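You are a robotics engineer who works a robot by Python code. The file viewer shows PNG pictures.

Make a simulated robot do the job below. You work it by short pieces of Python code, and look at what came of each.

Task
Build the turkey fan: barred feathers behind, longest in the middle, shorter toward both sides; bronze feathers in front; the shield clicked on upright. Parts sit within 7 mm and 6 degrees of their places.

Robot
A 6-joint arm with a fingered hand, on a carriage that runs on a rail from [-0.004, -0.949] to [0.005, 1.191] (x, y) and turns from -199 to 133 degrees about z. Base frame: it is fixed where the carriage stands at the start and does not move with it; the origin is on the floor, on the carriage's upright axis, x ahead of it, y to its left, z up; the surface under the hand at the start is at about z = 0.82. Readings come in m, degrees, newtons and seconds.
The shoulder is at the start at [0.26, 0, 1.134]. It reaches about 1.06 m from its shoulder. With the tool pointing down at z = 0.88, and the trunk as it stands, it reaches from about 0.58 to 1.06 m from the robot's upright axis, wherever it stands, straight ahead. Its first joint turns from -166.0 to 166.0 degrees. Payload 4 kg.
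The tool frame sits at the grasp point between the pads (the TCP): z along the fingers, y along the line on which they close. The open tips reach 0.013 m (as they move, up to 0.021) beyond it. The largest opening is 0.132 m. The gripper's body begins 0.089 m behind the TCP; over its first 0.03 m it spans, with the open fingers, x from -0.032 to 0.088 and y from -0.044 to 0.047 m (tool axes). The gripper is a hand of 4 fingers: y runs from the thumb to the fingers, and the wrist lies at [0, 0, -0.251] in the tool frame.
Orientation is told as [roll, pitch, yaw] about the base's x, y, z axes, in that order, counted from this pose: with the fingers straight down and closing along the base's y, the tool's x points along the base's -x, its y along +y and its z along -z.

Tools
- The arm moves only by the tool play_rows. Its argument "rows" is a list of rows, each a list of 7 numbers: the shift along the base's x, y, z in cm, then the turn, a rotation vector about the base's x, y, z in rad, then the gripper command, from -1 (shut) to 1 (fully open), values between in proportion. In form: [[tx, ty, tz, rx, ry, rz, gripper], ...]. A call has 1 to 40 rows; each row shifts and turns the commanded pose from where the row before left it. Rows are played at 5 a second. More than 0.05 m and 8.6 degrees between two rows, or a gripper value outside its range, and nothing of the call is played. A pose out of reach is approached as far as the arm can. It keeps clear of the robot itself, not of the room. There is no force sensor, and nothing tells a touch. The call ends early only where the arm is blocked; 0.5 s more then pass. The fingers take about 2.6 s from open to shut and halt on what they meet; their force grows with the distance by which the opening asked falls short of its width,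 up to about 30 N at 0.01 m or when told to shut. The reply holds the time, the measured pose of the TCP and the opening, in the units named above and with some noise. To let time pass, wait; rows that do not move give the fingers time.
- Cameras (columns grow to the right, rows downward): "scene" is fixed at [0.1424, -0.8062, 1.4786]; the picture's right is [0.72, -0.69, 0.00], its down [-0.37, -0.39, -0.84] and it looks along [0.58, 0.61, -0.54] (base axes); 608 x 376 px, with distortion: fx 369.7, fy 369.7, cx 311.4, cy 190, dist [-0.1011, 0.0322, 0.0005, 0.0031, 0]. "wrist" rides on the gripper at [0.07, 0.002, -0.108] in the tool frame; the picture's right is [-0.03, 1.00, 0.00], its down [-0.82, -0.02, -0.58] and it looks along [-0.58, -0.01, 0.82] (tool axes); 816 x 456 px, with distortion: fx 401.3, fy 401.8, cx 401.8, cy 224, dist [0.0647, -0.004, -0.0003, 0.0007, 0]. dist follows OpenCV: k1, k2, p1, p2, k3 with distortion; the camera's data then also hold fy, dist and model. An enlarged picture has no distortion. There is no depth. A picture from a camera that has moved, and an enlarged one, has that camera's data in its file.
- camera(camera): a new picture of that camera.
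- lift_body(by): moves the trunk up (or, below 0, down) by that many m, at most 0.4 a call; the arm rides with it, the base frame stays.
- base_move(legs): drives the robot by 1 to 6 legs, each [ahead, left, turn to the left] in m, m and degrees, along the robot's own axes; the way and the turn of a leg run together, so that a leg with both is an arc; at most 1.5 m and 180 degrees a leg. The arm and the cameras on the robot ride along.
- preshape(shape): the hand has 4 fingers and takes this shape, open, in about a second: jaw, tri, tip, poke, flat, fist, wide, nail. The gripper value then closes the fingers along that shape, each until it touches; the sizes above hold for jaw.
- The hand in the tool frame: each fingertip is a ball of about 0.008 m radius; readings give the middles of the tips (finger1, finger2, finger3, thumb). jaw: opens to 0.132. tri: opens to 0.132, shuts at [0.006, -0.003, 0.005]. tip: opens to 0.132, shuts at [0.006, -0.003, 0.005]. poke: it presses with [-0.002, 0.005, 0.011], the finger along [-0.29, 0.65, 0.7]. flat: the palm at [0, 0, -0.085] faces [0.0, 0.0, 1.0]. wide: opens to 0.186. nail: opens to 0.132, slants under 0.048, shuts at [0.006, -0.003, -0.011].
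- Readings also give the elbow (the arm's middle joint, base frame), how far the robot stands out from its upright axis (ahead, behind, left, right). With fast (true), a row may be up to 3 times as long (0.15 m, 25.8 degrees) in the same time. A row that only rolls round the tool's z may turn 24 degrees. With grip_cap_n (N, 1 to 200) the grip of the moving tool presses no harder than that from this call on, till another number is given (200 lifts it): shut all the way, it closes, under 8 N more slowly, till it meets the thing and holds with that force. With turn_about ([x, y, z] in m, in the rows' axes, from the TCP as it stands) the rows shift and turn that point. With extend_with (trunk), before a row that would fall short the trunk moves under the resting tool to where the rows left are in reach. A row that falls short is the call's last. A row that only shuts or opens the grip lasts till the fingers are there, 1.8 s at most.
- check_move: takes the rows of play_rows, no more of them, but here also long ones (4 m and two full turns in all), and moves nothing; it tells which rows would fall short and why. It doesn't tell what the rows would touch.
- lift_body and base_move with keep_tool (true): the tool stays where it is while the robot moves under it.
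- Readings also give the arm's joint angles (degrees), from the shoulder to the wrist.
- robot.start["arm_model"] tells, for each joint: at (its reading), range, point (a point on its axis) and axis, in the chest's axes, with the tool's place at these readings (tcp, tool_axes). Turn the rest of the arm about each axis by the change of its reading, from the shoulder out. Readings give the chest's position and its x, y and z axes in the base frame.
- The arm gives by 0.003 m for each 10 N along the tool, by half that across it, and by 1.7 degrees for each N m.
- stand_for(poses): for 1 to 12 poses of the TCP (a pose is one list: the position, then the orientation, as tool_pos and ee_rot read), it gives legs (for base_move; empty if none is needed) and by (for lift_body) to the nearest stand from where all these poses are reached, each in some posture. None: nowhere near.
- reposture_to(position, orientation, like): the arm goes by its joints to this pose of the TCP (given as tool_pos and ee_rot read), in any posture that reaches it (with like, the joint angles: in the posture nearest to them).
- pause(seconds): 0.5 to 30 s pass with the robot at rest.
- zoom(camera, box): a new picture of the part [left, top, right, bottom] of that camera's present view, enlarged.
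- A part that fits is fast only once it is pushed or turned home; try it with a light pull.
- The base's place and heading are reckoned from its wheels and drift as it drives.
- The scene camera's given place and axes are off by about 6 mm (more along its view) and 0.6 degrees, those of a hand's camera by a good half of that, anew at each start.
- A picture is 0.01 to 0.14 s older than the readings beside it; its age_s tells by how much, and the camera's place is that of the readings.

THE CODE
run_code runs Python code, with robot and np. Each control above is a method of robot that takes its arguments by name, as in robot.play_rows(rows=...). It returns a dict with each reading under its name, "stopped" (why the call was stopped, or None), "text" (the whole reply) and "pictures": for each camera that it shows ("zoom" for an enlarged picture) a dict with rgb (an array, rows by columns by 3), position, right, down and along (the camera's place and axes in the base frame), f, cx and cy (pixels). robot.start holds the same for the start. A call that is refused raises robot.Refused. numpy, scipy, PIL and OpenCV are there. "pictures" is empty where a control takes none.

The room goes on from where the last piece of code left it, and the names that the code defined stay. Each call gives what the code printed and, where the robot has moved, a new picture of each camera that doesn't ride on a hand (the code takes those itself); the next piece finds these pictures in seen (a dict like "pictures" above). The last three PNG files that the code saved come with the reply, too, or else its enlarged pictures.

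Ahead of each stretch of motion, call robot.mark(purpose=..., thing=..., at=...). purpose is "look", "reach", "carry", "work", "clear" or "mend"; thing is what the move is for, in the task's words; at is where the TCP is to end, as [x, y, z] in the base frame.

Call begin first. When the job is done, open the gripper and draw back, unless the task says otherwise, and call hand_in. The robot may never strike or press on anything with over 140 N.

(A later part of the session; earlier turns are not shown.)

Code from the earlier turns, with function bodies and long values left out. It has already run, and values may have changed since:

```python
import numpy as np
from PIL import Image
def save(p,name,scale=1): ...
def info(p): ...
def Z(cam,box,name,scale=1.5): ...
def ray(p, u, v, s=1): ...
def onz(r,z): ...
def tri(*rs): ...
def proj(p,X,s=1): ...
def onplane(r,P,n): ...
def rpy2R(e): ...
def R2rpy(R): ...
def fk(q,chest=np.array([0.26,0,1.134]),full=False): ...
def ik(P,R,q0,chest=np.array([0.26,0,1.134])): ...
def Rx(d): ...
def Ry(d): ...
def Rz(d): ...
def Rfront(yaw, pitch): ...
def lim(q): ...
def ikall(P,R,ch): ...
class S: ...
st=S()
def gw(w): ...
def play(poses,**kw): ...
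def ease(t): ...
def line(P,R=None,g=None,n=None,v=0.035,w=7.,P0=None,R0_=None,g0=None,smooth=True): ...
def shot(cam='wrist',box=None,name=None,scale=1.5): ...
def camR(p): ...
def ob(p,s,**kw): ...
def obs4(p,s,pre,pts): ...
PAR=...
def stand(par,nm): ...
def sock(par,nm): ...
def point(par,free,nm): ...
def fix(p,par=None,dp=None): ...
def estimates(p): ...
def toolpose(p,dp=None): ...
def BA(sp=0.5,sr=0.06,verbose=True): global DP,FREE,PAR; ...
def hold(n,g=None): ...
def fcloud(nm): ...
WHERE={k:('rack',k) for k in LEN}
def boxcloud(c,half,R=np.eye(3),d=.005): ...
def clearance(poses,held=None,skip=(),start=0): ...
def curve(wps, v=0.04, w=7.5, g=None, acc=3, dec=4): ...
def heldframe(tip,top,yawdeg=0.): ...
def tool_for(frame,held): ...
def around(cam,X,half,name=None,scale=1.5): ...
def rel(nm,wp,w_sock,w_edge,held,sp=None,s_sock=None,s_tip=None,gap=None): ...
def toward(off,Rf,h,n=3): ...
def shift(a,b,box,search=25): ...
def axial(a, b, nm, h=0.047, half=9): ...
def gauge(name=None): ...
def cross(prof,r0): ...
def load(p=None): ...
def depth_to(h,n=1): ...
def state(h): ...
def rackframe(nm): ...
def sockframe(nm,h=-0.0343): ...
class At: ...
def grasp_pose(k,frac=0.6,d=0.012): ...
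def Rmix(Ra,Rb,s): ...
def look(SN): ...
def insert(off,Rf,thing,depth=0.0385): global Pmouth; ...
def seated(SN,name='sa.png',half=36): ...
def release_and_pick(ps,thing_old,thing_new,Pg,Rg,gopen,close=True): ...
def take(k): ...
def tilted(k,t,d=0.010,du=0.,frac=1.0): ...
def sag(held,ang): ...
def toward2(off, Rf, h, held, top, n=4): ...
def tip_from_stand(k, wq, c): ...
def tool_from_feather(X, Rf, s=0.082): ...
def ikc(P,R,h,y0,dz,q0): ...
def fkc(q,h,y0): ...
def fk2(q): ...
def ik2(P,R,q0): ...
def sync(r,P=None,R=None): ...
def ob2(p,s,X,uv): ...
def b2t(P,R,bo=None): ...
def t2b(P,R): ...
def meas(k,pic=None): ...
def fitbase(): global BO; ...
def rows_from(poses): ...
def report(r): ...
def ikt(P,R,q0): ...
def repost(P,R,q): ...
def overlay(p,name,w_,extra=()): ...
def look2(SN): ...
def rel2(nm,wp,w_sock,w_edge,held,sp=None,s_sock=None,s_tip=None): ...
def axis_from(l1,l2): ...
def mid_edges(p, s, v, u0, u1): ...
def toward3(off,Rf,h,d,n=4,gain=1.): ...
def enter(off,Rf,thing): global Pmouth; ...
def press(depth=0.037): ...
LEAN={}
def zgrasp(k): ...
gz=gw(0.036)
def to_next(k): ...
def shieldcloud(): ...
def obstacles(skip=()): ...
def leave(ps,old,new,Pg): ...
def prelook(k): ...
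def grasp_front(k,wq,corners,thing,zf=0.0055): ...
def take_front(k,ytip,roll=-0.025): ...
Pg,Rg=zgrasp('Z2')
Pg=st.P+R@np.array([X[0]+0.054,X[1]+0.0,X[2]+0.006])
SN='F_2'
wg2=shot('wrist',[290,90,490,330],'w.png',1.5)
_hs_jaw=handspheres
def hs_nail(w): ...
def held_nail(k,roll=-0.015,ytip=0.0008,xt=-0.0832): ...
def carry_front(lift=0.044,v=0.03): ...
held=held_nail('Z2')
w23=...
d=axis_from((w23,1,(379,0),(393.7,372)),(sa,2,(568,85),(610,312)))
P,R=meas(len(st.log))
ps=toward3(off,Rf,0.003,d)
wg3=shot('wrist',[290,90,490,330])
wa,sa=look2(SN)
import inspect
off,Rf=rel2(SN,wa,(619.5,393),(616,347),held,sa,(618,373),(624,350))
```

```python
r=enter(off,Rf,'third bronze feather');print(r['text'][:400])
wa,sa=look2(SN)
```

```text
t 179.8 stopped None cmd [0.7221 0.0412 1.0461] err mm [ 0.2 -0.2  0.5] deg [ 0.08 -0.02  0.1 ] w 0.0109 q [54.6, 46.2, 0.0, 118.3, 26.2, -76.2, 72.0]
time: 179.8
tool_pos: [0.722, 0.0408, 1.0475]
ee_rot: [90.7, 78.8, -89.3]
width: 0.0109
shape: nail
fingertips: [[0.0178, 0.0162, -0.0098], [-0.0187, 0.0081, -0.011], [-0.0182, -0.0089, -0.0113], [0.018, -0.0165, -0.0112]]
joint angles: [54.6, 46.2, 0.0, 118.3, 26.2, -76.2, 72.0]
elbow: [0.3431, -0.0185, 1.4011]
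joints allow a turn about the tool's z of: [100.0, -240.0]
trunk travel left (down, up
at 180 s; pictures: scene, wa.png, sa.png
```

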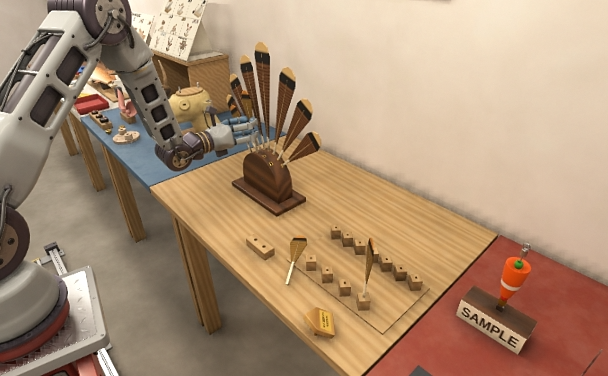

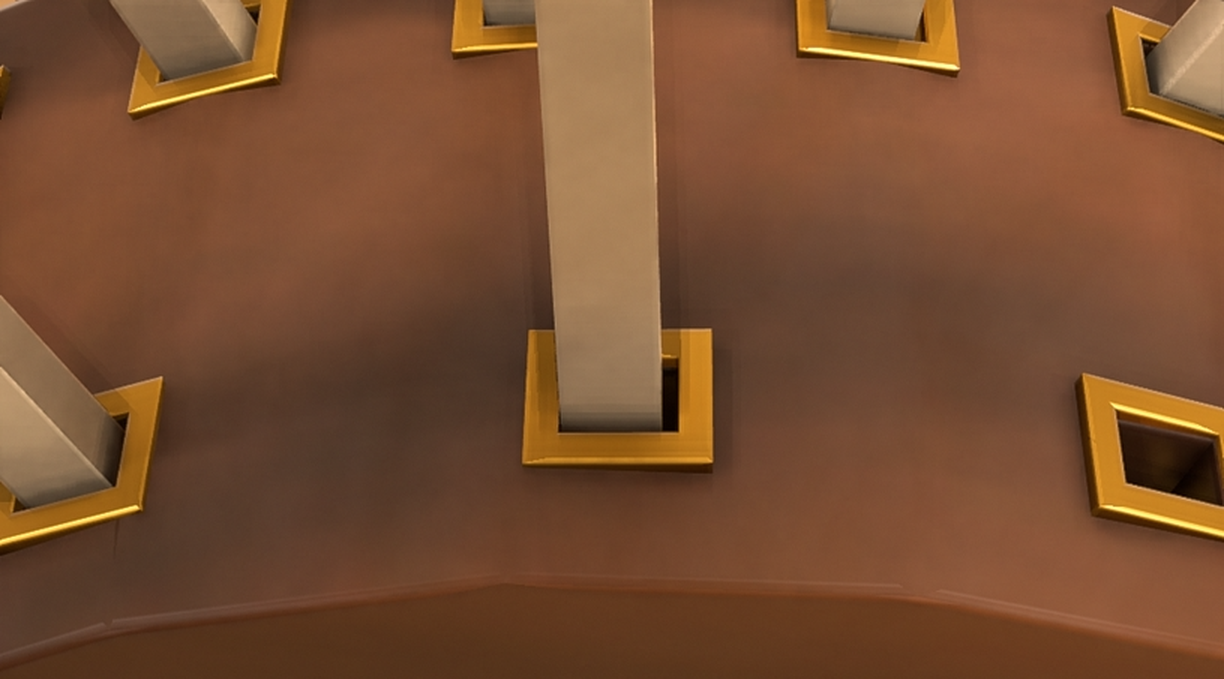

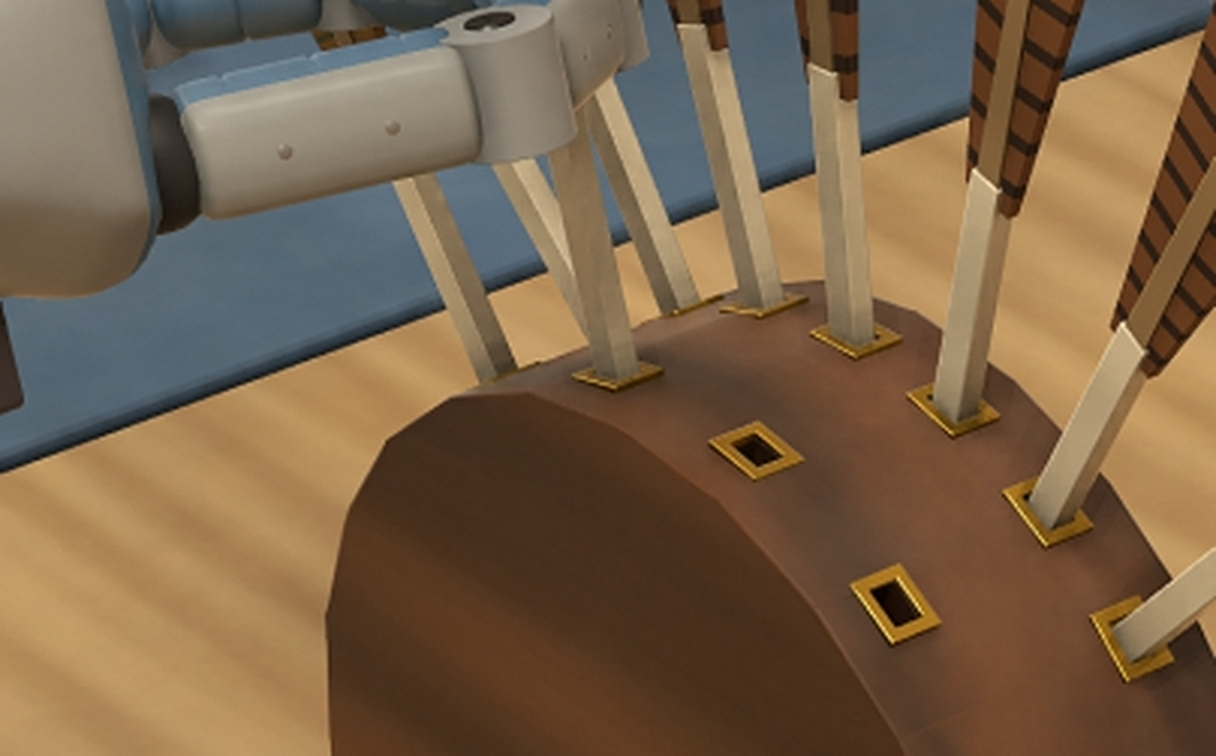

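```python
r=press();print(r['fingertips'])
sp=seated(SN)
wa=around('wrist',sockframe(SN,0.03)[0],130,'wa.png')
```

```text
t 181.2 stopped None cmd [0.722  0.0349 1.0137] err mm [0.1 1.5 2.6] deg [ 0.04 -0.2   0.17] w 0.0105 q [55.1, 50.2, 0.0, 117.5, 25.3, -79.2, 73.5]
[[0.0178, 0.0162, -0.0098], [-0.0177, 0.0083, -0.01], [-0.0182, -0.0089, -0.0113], [0.018, -0.0165, -0.0112]]
at 181 s; pictures: scene, sa.png, wa.png
```

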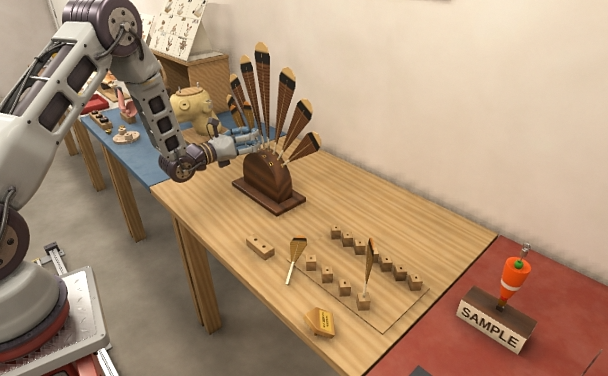

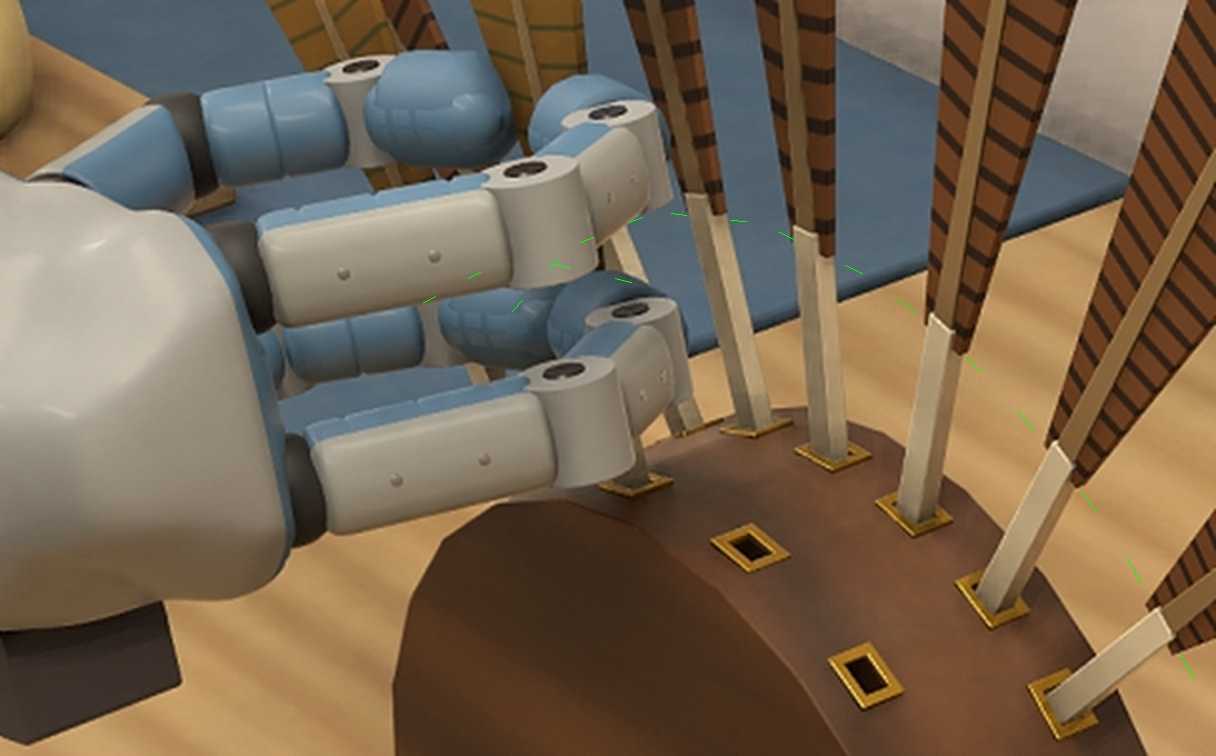

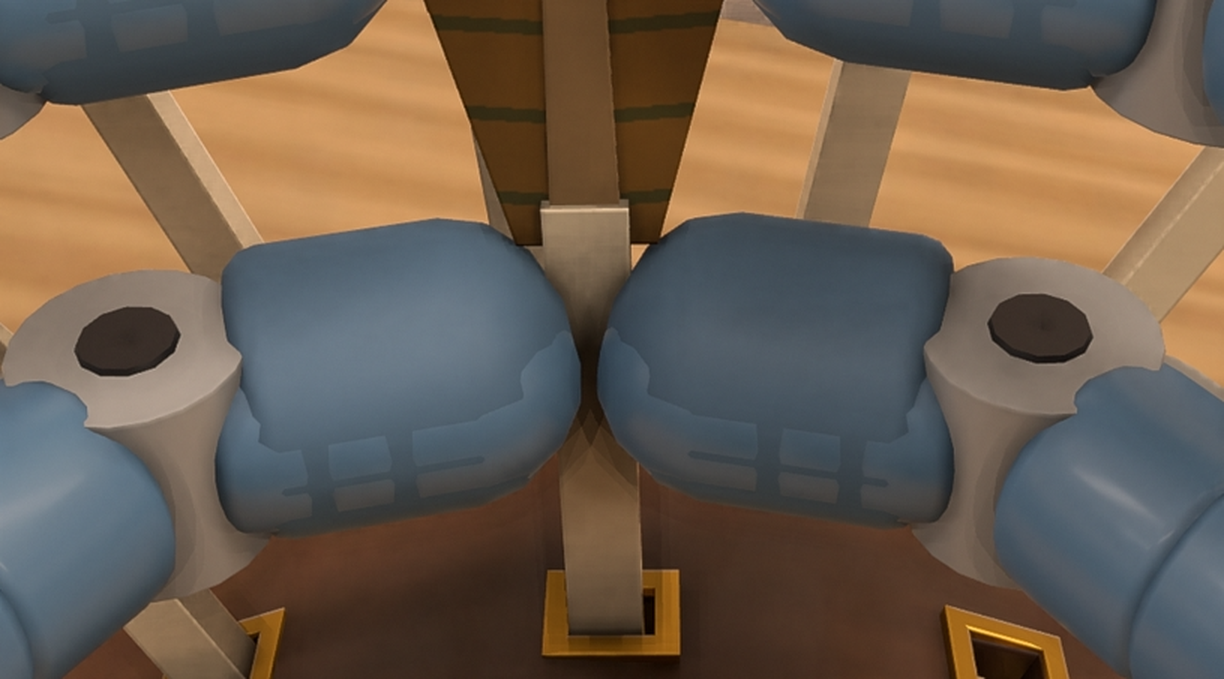

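```python
X,Rf=sockframe(SN,0)
fw=fix(wa)
Xf=onplane(ray(fw,590,245,1.5),X,Rf[:,1]);print('foot above rim',(Rf.T@(Xf-X)*1e3).round(1))
WHERE['Z2']=('sock','F_2')
print(WHERE,gz,gw(0.031))
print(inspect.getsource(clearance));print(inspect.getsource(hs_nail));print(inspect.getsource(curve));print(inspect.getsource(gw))
print(LEAN,[stand(PAR,k) for k in ('Z2','Z3')])
for l in st.log[-30:]: print(type(l), l if not isinstance(l,dict) else list(l.keys())[:5]);break
```

```text
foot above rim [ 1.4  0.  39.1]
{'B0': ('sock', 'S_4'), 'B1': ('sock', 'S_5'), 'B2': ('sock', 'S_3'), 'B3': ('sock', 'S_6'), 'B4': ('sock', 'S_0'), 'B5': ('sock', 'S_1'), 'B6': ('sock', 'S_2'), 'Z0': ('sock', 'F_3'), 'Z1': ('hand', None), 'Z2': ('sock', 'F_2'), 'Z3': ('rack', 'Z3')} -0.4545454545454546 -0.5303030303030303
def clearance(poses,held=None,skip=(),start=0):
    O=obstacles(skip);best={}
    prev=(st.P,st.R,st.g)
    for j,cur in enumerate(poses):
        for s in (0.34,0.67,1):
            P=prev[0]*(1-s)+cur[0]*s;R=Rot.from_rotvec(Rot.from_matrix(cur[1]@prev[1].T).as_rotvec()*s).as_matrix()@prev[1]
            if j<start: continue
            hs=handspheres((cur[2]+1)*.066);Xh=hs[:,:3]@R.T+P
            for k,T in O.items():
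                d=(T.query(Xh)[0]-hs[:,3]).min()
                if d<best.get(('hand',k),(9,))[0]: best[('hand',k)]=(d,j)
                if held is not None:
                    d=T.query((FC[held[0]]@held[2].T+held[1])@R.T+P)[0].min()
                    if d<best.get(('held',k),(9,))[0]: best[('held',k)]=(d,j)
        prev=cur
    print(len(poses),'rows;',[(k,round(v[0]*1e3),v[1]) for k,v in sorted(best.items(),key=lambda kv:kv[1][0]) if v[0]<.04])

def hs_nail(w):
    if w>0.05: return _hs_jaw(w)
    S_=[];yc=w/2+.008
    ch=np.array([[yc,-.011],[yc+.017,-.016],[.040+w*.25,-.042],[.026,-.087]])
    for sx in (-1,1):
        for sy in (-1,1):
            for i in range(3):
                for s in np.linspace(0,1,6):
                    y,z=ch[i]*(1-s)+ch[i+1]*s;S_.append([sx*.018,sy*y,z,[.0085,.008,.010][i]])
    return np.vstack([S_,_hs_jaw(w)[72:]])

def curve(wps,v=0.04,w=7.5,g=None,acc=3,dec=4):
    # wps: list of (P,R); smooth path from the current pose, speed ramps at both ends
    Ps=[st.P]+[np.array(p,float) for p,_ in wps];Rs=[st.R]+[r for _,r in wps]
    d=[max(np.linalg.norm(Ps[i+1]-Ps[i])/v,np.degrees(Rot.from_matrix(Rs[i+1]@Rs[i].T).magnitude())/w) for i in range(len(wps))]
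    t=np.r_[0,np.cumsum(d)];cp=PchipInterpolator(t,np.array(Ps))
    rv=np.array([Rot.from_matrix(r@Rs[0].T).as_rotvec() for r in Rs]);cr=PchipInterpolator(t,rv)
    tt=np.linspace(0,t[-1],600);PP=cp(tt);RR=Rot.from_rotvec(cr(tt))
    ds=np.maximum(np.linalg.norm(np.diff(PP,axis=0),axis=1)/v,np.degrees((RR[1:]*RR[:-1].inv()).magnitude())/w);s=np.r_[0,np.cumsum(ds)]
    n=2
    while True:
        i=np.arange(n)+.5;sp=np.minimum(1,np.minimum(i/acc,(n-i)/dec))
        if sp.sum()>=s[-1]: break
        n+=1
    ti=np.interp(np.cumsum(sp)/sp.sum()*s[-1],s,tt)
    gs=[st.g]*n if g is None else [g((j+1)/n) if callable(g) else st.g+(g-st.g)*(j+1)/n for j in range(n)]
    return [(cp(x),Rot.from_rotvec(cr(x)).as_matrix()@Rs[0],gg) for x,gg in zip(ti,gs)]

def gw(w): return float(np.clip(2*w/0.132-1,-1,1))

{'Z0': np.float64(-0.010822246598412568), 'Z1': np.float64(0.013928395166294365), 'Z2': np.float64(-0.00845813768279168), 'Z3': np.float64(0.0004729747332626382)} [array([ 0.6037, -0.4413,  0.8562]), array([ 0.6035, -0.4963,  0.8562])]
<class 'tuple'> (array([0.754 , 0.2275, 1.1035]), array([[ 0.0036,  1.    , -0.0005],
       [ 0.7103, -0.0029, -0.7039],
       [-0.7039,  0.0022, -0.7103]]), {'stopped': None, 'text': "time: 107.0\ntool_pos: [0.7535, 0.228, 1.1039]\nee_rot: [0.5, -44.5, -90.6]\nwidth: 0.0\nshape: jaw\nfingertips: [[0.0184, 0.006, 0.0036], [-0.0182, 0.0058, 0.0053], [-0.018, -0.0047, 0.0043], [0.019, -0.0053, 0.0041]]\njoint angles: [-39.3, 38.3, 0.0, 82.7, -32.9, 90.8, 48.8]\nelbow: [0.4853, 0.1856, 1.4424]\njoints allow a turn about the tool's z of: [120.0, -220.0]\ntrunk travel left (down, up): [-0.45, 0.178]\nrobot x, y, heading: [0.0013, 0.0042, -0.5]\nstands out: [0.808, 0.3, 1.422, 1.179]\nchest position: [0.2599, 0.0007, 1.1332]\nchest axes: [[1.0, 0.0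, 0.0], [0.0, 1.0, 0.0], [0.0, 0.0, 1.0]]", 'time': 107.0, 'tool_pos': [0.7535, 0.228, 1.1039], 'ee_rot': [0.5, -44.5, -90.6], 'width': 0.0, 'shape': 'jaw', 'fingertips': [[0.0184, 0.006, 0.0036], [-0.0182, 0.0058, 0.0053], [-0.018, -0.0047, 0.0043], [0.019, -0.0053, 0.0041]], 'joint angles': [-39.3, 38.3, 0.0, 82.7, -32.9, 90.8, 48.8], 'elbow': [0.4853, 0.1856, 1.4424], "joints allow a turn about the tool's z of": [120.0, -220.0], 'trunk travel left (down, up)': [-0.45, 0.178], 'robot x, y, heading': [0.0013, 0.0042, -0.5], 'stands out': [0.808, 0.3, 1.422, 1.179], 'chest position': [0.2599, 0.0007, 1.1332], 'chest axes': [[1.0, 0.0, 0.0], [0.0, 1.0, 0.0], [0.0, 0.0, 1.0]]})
at 181 s; pictures: none, as the robot has not moved
```

```python
for i in range(len(st.log)-12,len(st.log)):
    P,R,r=st.log[i];print(i,r['time'],P.round(4),r['tool_pos'],r['ee_rot'],r['width'],r['shape'],r['joint angles'])
Pg,Rg=zgrasp('Z3');print(Pg,Rg,R2rpy(Rg))
print(zgrasp('Z2'))
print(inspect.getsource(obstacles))
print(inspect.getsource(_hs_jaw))
```

```text
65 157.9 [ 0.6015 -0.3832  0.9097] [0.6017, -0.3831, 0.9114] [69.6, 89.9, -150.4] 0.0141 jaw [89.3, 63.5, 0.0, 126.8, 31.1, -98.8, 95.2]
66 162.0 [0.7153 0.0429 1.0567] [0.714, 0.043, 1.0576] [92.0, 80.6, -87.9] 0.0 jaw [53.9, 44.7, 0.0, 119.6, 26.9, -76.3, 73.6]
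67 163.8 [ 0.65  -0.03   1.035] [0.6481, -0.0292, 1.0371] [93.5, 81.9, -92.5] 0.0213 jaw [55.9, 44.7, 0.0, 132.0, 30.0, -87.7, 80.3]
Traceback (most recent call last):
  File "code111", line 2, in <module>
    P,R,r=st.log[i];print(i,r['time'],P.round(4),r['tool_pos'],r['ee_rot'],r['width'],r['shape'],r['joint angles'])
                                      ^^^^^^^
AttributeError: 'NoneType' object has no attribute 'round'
at 181 s; pictures: none, as the robot has not moved
```

```python
for i in range(len(st.log)-10,len(st.log)):
    P,R,r=st.log[i];print(i,r['time'],None if P is None else P.round(4),r['tool_pos'],r['ee_rot'],r['width'],r['shape'],r['joint angles'])
Pg,Rg=zgrasp('Z3');print(Pg,Rg,R2rpy(Rg))
print(zgrasp('Z2'))
print(held)
p=around('scene',np.array([0.58,-0.42,0.88]),90,'sa.png',2)
```

```text
67 163.8 [ 0.65  -0.03   1.035] [0.6481, -0.0292, 1.0371] [93.5, 81.9, -92.5] 0.0213 jaw [55.9, 44.7, 0.0, 132.0, 30.0, -87.7, 80.3]
68 164.7 None [0.6482, -0.0287, 1.0374] [93.6, 81.8, -92.3] 0.1233 nail [55.9, 44.7, 0.0, 132.0, 30.0, -87.6, 80.3]
69 168.1 [ 0.5736 -0.4158  0.9102] [0.5746, -0.4148, 0.9124] [148.3, 89.9, -71.8] 0.0177 nail [95.1, 63.7, 0.0, 129.7, 25.6, -102.2, 95.7]
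70 169.7 [ 0.6081 -0.4463  0.91  ] [0.6075, -0.4471, 0.912] [109.2, 89.9, -111.0] 0.0321 nail [98.3, 63.2, 0.0, 123.7, 21.9, -96.4, 92.5]
71 171.7 [ 0.6081 -0.4463  0.91  ] [0.6073, -0.4468, 0.9121] [107.1, 89.8, -113.1] 0.0112 nail [98.3, 63.2, 0.0, 123.7, 21.9, -96.4, 92.5]
72 172.8 [ 0.6081 -0.4463  0.931 ] [0.6093, -0.4474, 0.933] [88.1, 89.9, -132.0] 0.0115 nail [98.2, 60.1, 0.0, 125.4, 21.9, -95.0, 91.9]
73 177.9 [0.7254 0.0427 1.0579] [0.7236, 0.0412, 1.0598] [91.0, 80.2, -89.0] 0.011 nail [54.6, 44.7, 0.0, 118.4, 26.3, -75.0, 72.8]
74 178.9 [0.724  0.0427 1.053 ] [0.7238, 0.0422, 1.0547] [91.1, 78.8, -88.8] 0.011 nail [54.6, 45.5, 0.0, 118.2, 26.3, -75.5, 71.6]
75 179.8 [0.7221 0.0412 1.0461] [0.722, 0.0408, 1.0475] [90.7, 78.8, -89.3] 0.0109 nail [54.6, 46.2, 0.0, 118.3, 26.2, -76.2, 72.0]
76 181.2 [0.722  0.0349 1.0137] [0.7222, 0.0352, 1.0177] [91.6, 78.8, -88.3] 0.0105 nail [55.1, 50.2, 0.0, 117.5, 25.3, -79.2, 73.5]
[ 0.5997 -0.493   0.9102] [[ 0.     -0.6466  0.7628]
 [ 0.     -0.7628 -0.6466]
 [ 1.     -0.     -0.    ]] [-139.7144   90.        0.    ]
(array([ 0.6003, -0.4384,  0.9102]), array([[ 0.    , -0.6466,  0.7628],
       [ 0.    , -0.7628, -0.6466],
       [ 1.    , -0.    , -0.    ]]))
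('Z2', array([-0.0832,  0.0008, -0.0065]), array([[-0.015 ,  0.004 ,  0.9999],
       [-0.9999, -0.0001, -0.015 ],
       [ 0.    , -1.    ,  0.004 ]]))
at 181 s; pictures: sa.png
```

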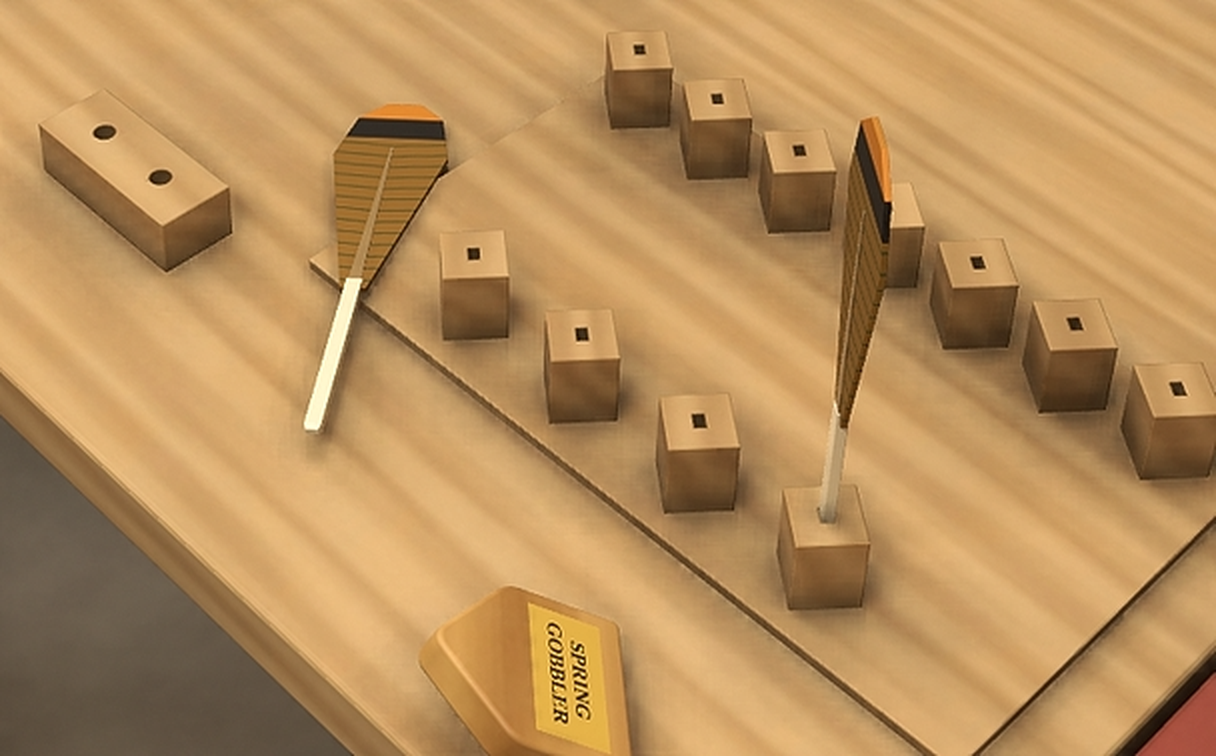

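```python
def to_next_nail(k,back=0.036):
    Pg,Rg=zgrasp(k);Pg=Pg+Rg[:,2]*0.011;Ra=st.R.copy();P0=st.P.copy();Ppre=Pg-Rg[:,2]*back
    with At((st.P,st.R,gz)):
        Pb=P0+[-0.045,0,0];Pc=Pg-Rg[:,2]*0.07+[0,0.012,0.022]
        mid=0.5*(Pb+Pc);mid[2]=max(mid[2],0.975)
        ps=curve([(Pb,Ra),(mid,Rmix(Ra,Rg,0.5)),(Pc,Rmix(Ra,Rg,0.96)),(Ppre,Rg)],v=0.04,g=lambda s:gz if s<0.3 else gw(0.034))
        clearance(ps);clearance(ps,start=3);Q=np.array([ikt(p,R_,st.last['joint angles'])[0] for p,R_,g in ps]);print(Q.min(0),Q.max(0))
    return ps,Pg,Rg
gz=gw(0.031)
ps,Pg,Rg=to_next_nail('Z3')
print([p.round(3).tolist() for p,_,_ in ps[:5]],ps[-1][0])
with At(ps[-1]):
    clearance(line(Pg,Rg,gw(.034),3))
print(robot.check_move(rows=rows_from(ps))['text'][:200])
```

```text
19 rows; [(('hand', 'Z0'), 7, 0), (('hand', 'Z2'), 7, 0), (('hand', 'shield'), 14, 18), (('hand', 'mount'), 23, 0), (('hand', 'stands'), 28, 18), (('hand', 'table'), 29, 18), (('hand', 'B2'), 34, 0), (('hand', 'B0'), 34, 0), (('hand', 'Z3'), 35, 18), (('hand', 'B1'), 36, 0)]
19 rows; [(('hand', 'shield'), 14, 18), (('hand', 'stands'), 28, 18), (('hand', 'table'), 29, 18), (('hand', 'Z3'), 35, 18)]
[  52.4   48.7    0.   118.5   16.6 -104.9   73.8] [103.8  63.3   0.  137.6  29.9 -79.9  94.1]
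[[0.716, 0.035, 1.014], [0.696, 0.035, 1.014], [0.666, 0.029, 1.013], [0.65, -0.005, 1.007], [0.642, -0.043, 1.001]] [ 0.5806 -0.4769  0.9102]
3 rows; [(('hand', 'Z3'), 6, 2), (('hand', 'shield'), 11, 2), (('hand', 'stands'), 26, 2), (('hand', 'table'), 29, 1)]
every row is in reach
fingertips at the last pose, as now bent (base frame): [[0.561, -0.482, 0.93], [0.567, -0.476, 0.894], [0.578, -0.463, 0.894], [0.583, -0.457, 0.93]]
at 181 s; pictures: scene
```

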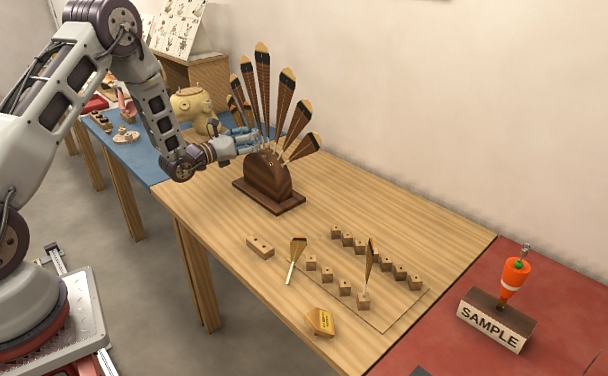

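```python
r=leave(ps,'third bronze feather','next bronze feather',Pg);print(r['fingertips'],r['width'])
wq=prelook('Z3')
sp=seated('F_2')
```

```text
t 182.7 stopped None cmd [0.722  0.0349 1.0137] err mm [-0.2  1.4  1.2] deg [ 0.17 -0.1   0.15] w 0.0312 q [55.1, 50.3, 0.0, 117.5, 25.3, -79.2, 73.7]
t 186.9 stopped None cmd [ 0.5806 -0.4769  0.9102] err mm [-0.   0.5  0.7] deg [-0.08 -0.16  0.18] w 0.0332 q [103.9, 63.3, 0.0, 125.8, 16.4, -98.9, 92.6]
[[0.0181, 0.0246, -0.0111], [-0.018, 0.0252, -0.01], [-0.0175, -0.0245, -0.0109], [0.0183, -0.0257, -0.0108]] 0.0332
[[464.0, 552.0], [483.0, 360.0], [752.0, 357.0], [762.0, 549.0]]
at 187 s; pictures: scene, wa.png, sa.png
```

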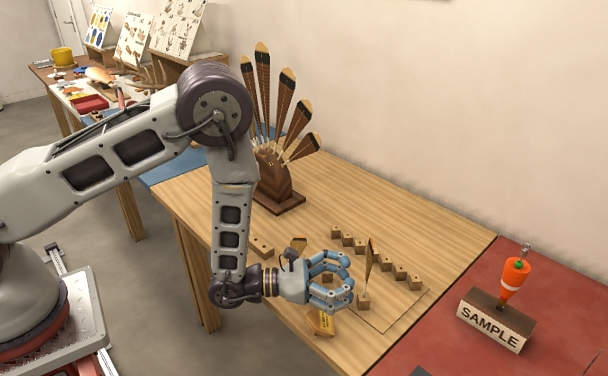

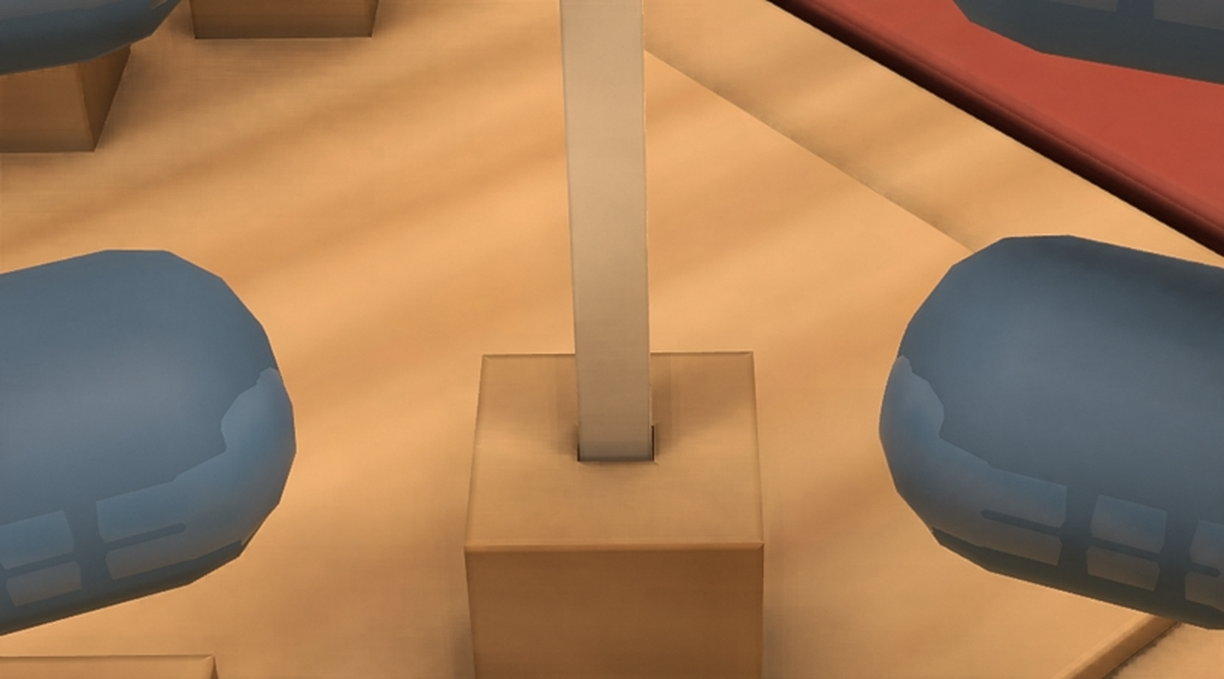

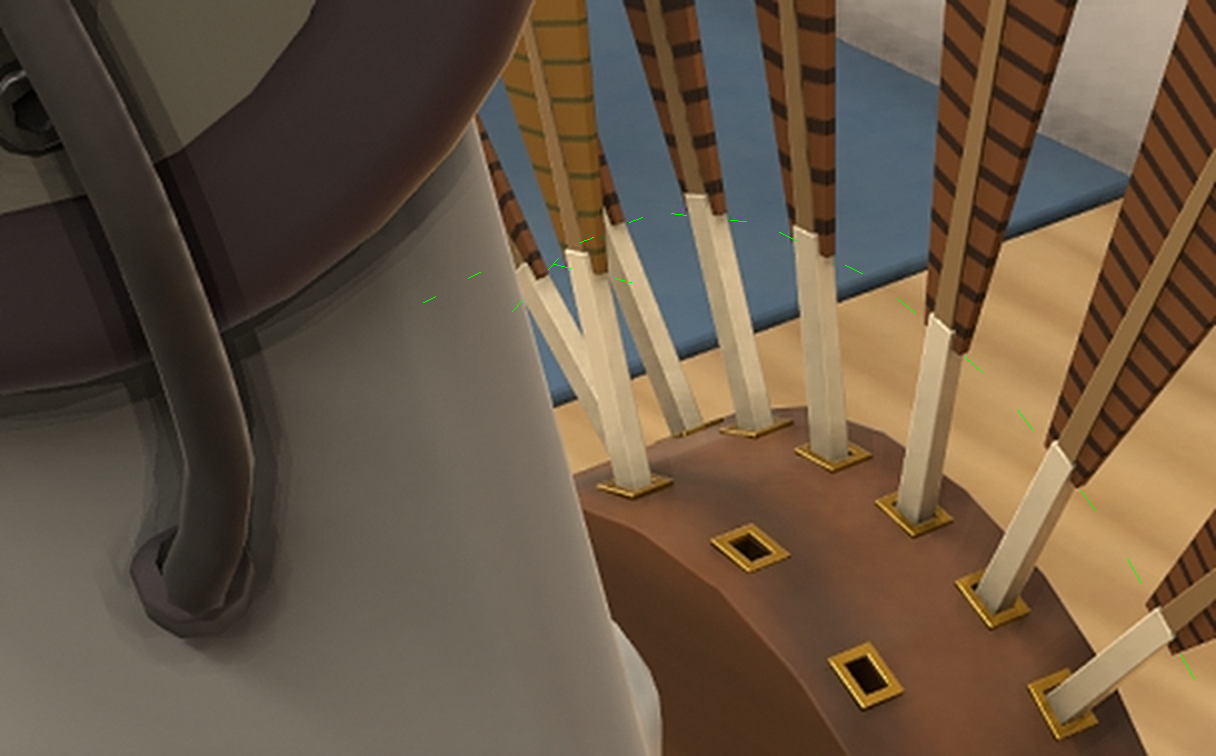

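```python
fw=fix(wq);P,R=toolpose(wq)
C=np.array([onz(ray(fw,*uv,1.5),0.8562) for uv in [(465,547),(483,355),(753,352),(764,544)]])
print(C.mean(0),stand(PAR,'Z3'),[np.linalg.norm(C[i]-C[i-1]).round(4) for i in range(4)])
X=R.T@(C.mean(0)-P);print(X)
w2=shot('wrist',None,'wb.png',1.5) if False else robot.camera(camera='wrist')['pictures']['wrist']
Image.fromarray(w2['rgb']).resize((1224,684),Image.LANCZOS).save('wb.png')
p=around('scene',np.array([0.58,-0.48,0.89]),50,'sa.png',2)
```

```text
[ 0.604  -0.4968  0.8562] [ 0.6035 -0.4963  0.8562] [np.float64(0.0241), np.float64(0.0241), np.float64(0.0241), np.float64(0.0241)]
[-0.0549  0.0005  0.0309]
at 187 s; pictures: wb.png, sa.png
```

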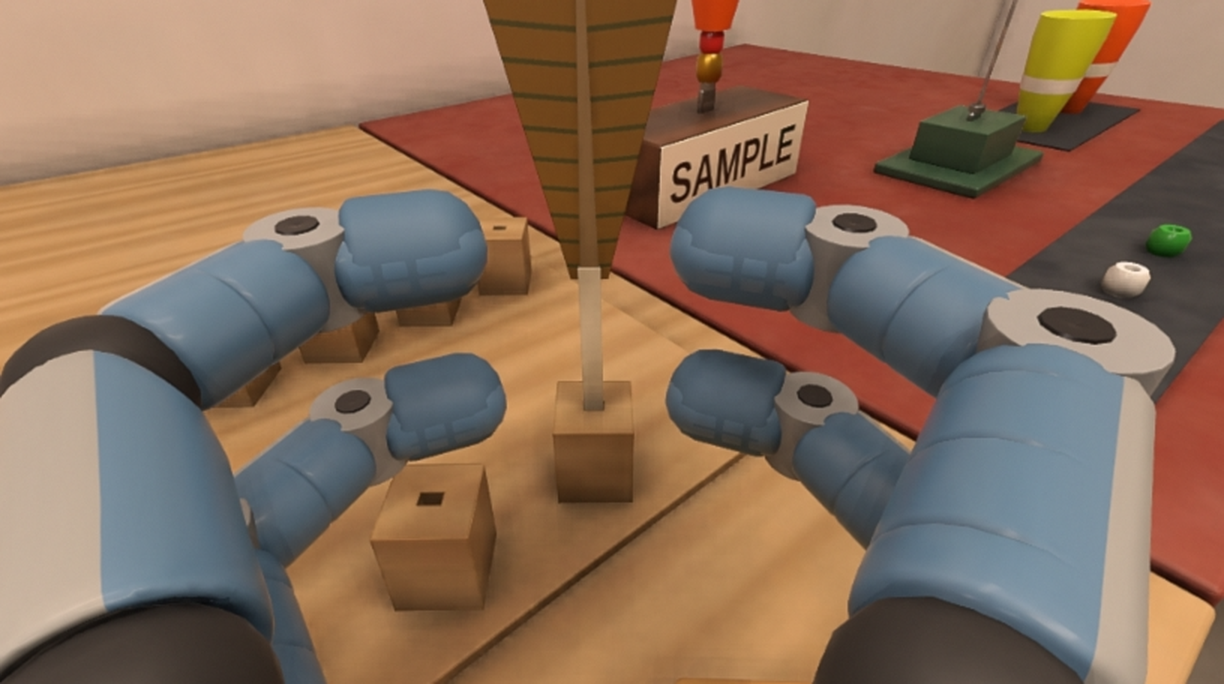

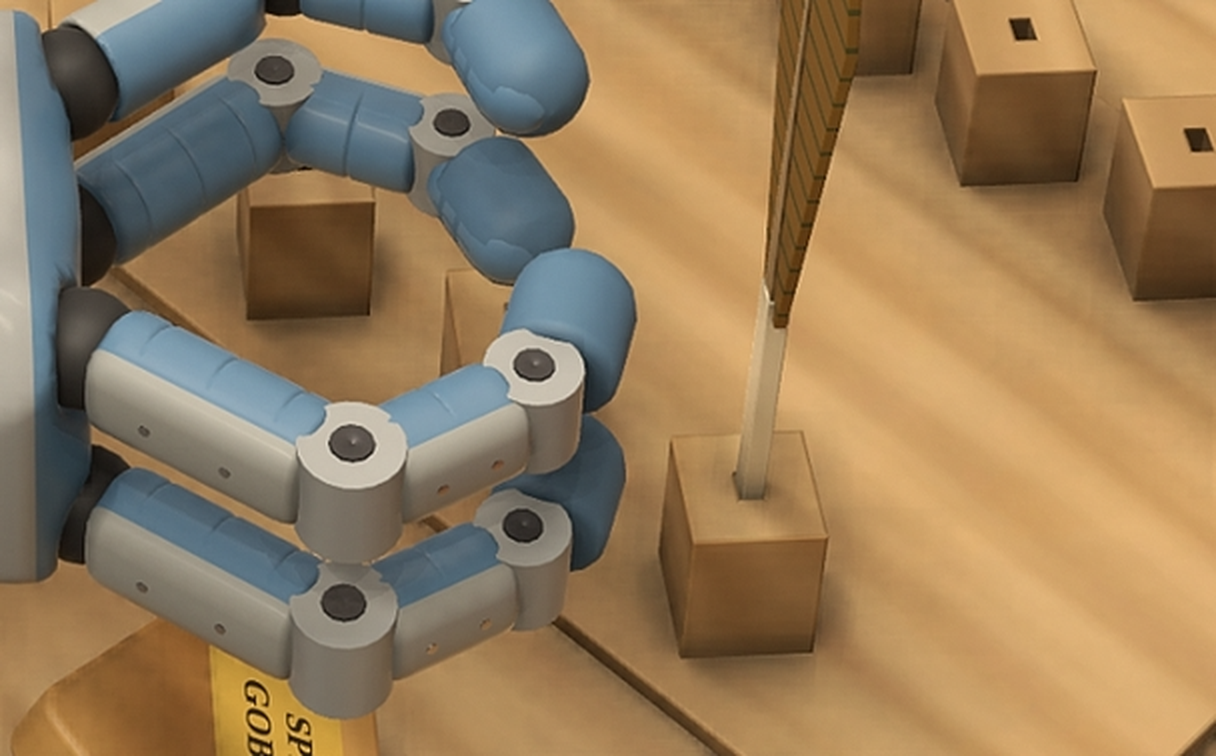

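```python
Pg=st.P+R@np.array([X[0]+0.054,X[1],X[2]+0.006]);print(Pg)
robot.mark(purpose='reach',thing='next bronze feather',at=Pg.tolist())
r=play(line(Pg,st.R.copy(),gw(0.034),4))
r=play(hold(5,-1.),grip_cap_n=8);print(r['fingertips'],r['width'])
wg=around('wrist',stand(PAR,'Z3')+[0,0,0.045],130,'wa.png')
p=around('scene',np.array([0.60,-0.495,0.90]),50,'sa.png',2)
```

```text
[ 0.6085 -0.501   0.9095]
t 188.1 stopped None cmd [ 0.6085 -0.501   0.9095] err mm [ 0.5 -0.8  1.5] deg [-0.08 -0.21  0.14] w 0.0332 q [105.5, 63.3, 0.0, 120.3, 14.7, -93.7, 91.0]
t 190.0 stopped None cmd [ 0.6085 -0.501   0.9095] err mm [-0.   0.7  0.3] deg [-0.06 -0.13  0.22] w 0.0116 q [105.4, 63.4, 0.0, 120.4, 14.7, -93.8, 91.0]
[[0.0182, 0.0175, -0.0108], [-0.0175, 0.0086, -0.011], [-0.0187, -0.0088, -0.0114], [0.0185, -0.0168, -0.0104]] 0.0116
at 190 s; pictures: scene, wa.png, sa.png
```

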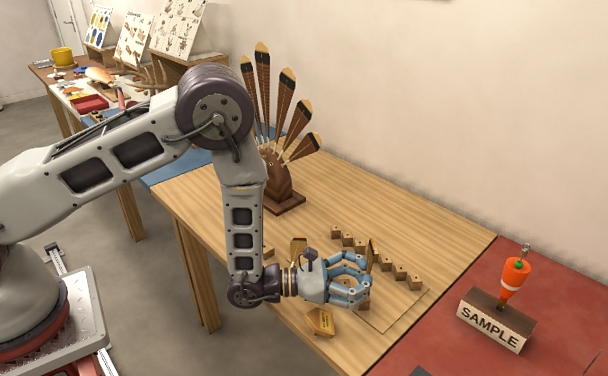

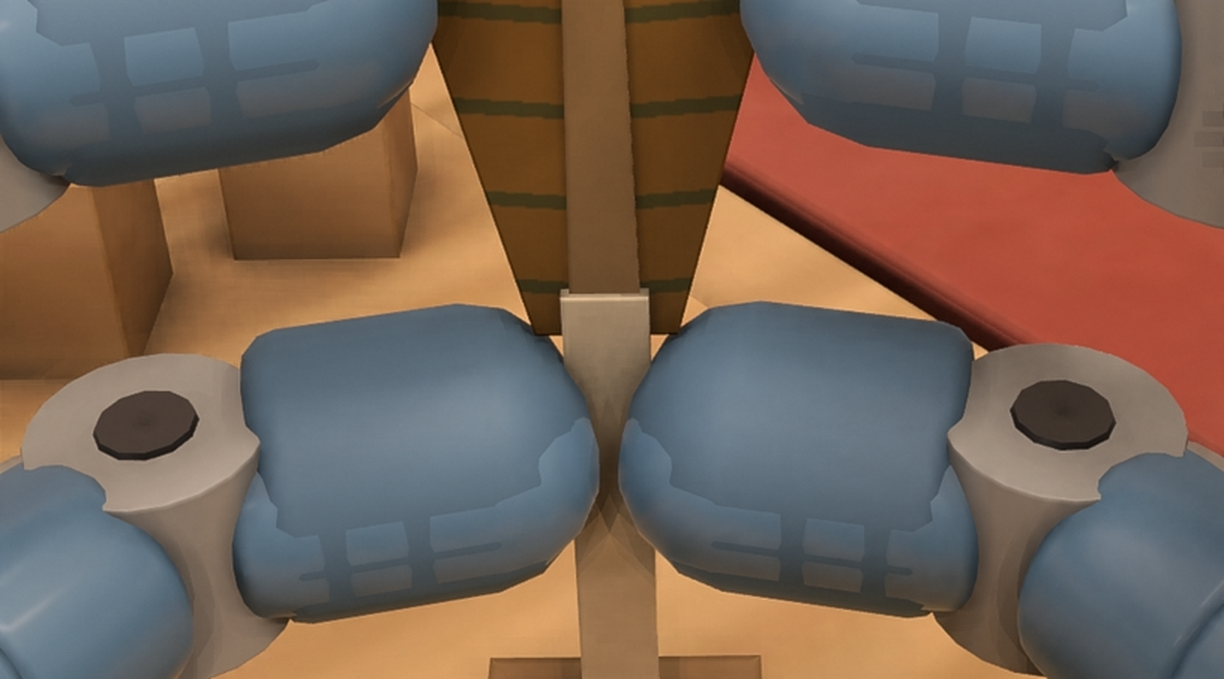

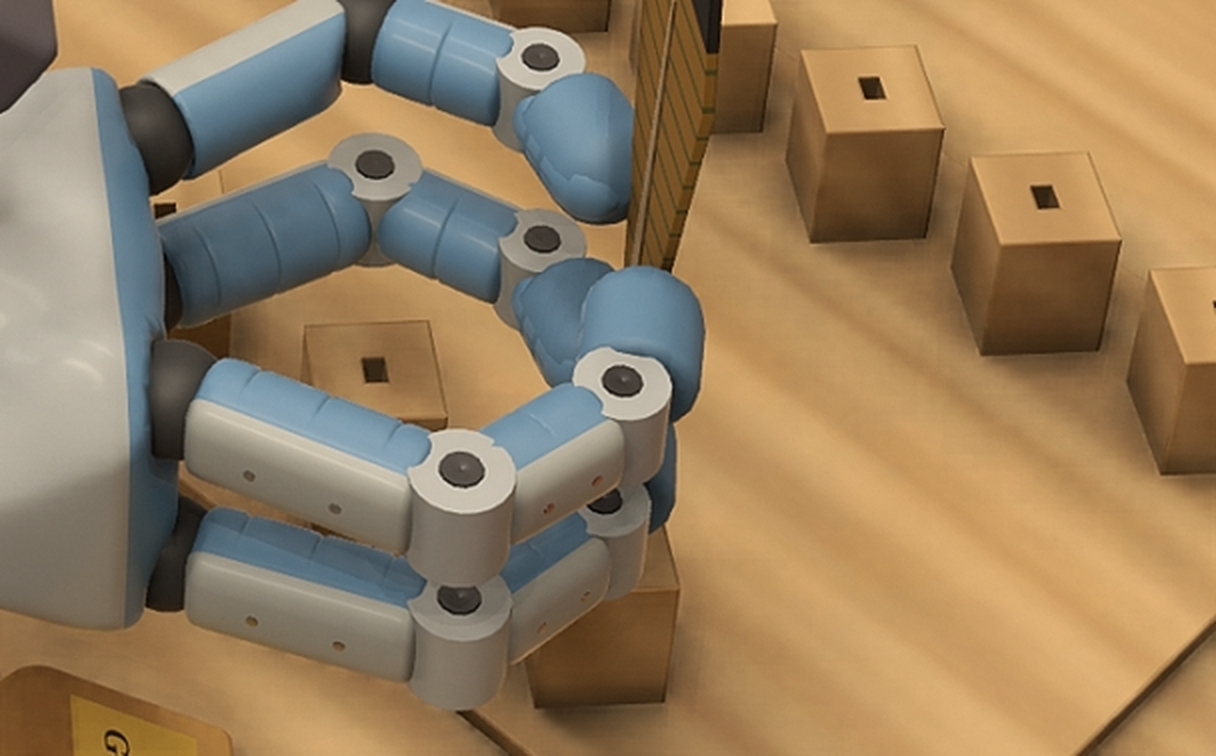

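```python
SN='F_1'
h=held_nail('Z3',roll=-0.008,ytip=0.0,xt=-0.0826);held=(h[0],np.array([-0.0826,0.0,-0.005]),h[2])
ps,Pt,ax,ok=carry_front()
print([p.round(3).tolist() for p,_,_ in ps[:7]],ok)
with At(ps[-1]):
    clearance(line(Pt-ax*0.043,ps[-1][1],gw(0.016),4),held)
    clearance(line(Pt-ax*0.043,ps[-1][1],gw(0.031),4),held)
print(sockframe('F_1',0),sockframe('F_0',0))
```

```text
[ 0.7237 -0.0263  1.0571]
24 rows; [(('held', 'stands'), 3, 2), (('held', 'mount'), 9, 23), (('hand', 'Z2'), 19, 23), (('held', 'table'), 23, 2), (('hand', 'shield'), 25, 2), (('hand', 'B6'), 30, 23), (('held', 'Z2'), 31, 23), (('held', 'B6'), 32, 23), (('hand', 'B2'), 33, 23), (('held', 'B2'), 33, 23), (('hand', 'B5'), 39, 23)]
[ 61.5  40.    0.  120.6  14.9 -93.4  90.2] [105.4  62.9   0.  133.7  19.8 -77.2  97.8]
every row is in reach
fingertips at the last pose, as now bent (base frame): [[0.713, -0.047, 1.073], [0.713, -0.031, 1.04], [0.713, -0.014, 1.043], [0.713, -0.013, 1.08]]
[[0.608, -0.501, 0.913], [0.608, -0.501, 0.924], [0.608, -0.501, 0.942], [0.61, -0.494, 0.965], [0.616, -0.468, 0.976], [0.623, -0.441, 0.984], [0.629, -0.413, 0.991]] True
4 rows; [(('held', 'mount'), 2, 1), (('hand', 'Z2'), 8, 3), (('held', 'Z2'), 15, 3), (('hand', 'mount'), 23, 3), (('hand', 'B6'), 30, 2), (('hand', 'B2'), 30, 3), (('held', 'B6'), 32, 0), (('held', 'B2'), 32, 3), (('hand', 'B5'), 34, 3), (('held', 'B5'), 34, 3), (('held', 'Z0'), 36, 3), (('held', 'B0'), 37, 3), (('hand', 'B0'), 39, 3)]
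4 rows; [(('held', 'mount'), 2, 1), (('hand', 'Z2'), 3, 3), (('held', 'Z2'), 15, 3), (('hand', 'mount'), 24, 3), (('hand', 'B6'), 30, 1), (('hand', 'B2'), 30, 2), (('hand', 'B5'), 32, 3), (('held', 'B6'), 32, 0), (('held', 'B2'), 32, 3), (('held', 'B5'), 34, 3), (('held', 'Z0'), 36, 3), (('hand', 'B0'), 37, 3), (('held', 'B0'), 37, 3)]
(array([ 0.7191, -0.0085,  0.9682]), array([[ 0.0026, -1.    , -0.0005],
       [ 0.9819,  0.0027, -0.1896],
       [ 0.1896,  0.    ,  0.9819]])) (array([ 0.719 , -0.0405,  0.9554]), array([[ 0.0022, -1.    , -0.0014],
       [ 0.8398,  0.0027, -0.5428],
       [ 0.5428,  0.    ,  0.8398]]))
at 190 s; pictures: scene
```

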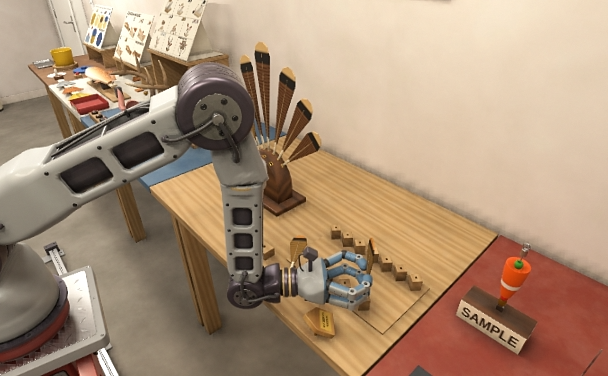

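```python
robot.mark(purpose='carry',thing='next bronze feather',at=Pt.tolist())
r=play(ps);print(r['fingertips'],r['width'])
wa,sa=look2(SN)
w2=robot.camera(camera='wrist')['pictures']['wrist']
Image.fromarray(w2['rgb']).resize((1224,684),Image.LANCZOS).save('wb.png')
```

```text
t 195.3 stopped None cmd [ 0.7237 -0.0263  1.0571] err mm [1.  0.6 1.2] deg [ 0.   -0.15 -0.19] w 0.0102 q [62.2, 43.7, 0.0, 122.4, 18.7, -77.2, 97.0]
[[0.0172, 0.0158, -0.0112], [-0.0175, 0.0086, -0.011], [-0.0187, -0.0088, -0.0114], [0.0185, -0.0168, -0.0104]] 0.0102
at 195 s; pictures: scene, wa.png, sa.png, wb.png
```

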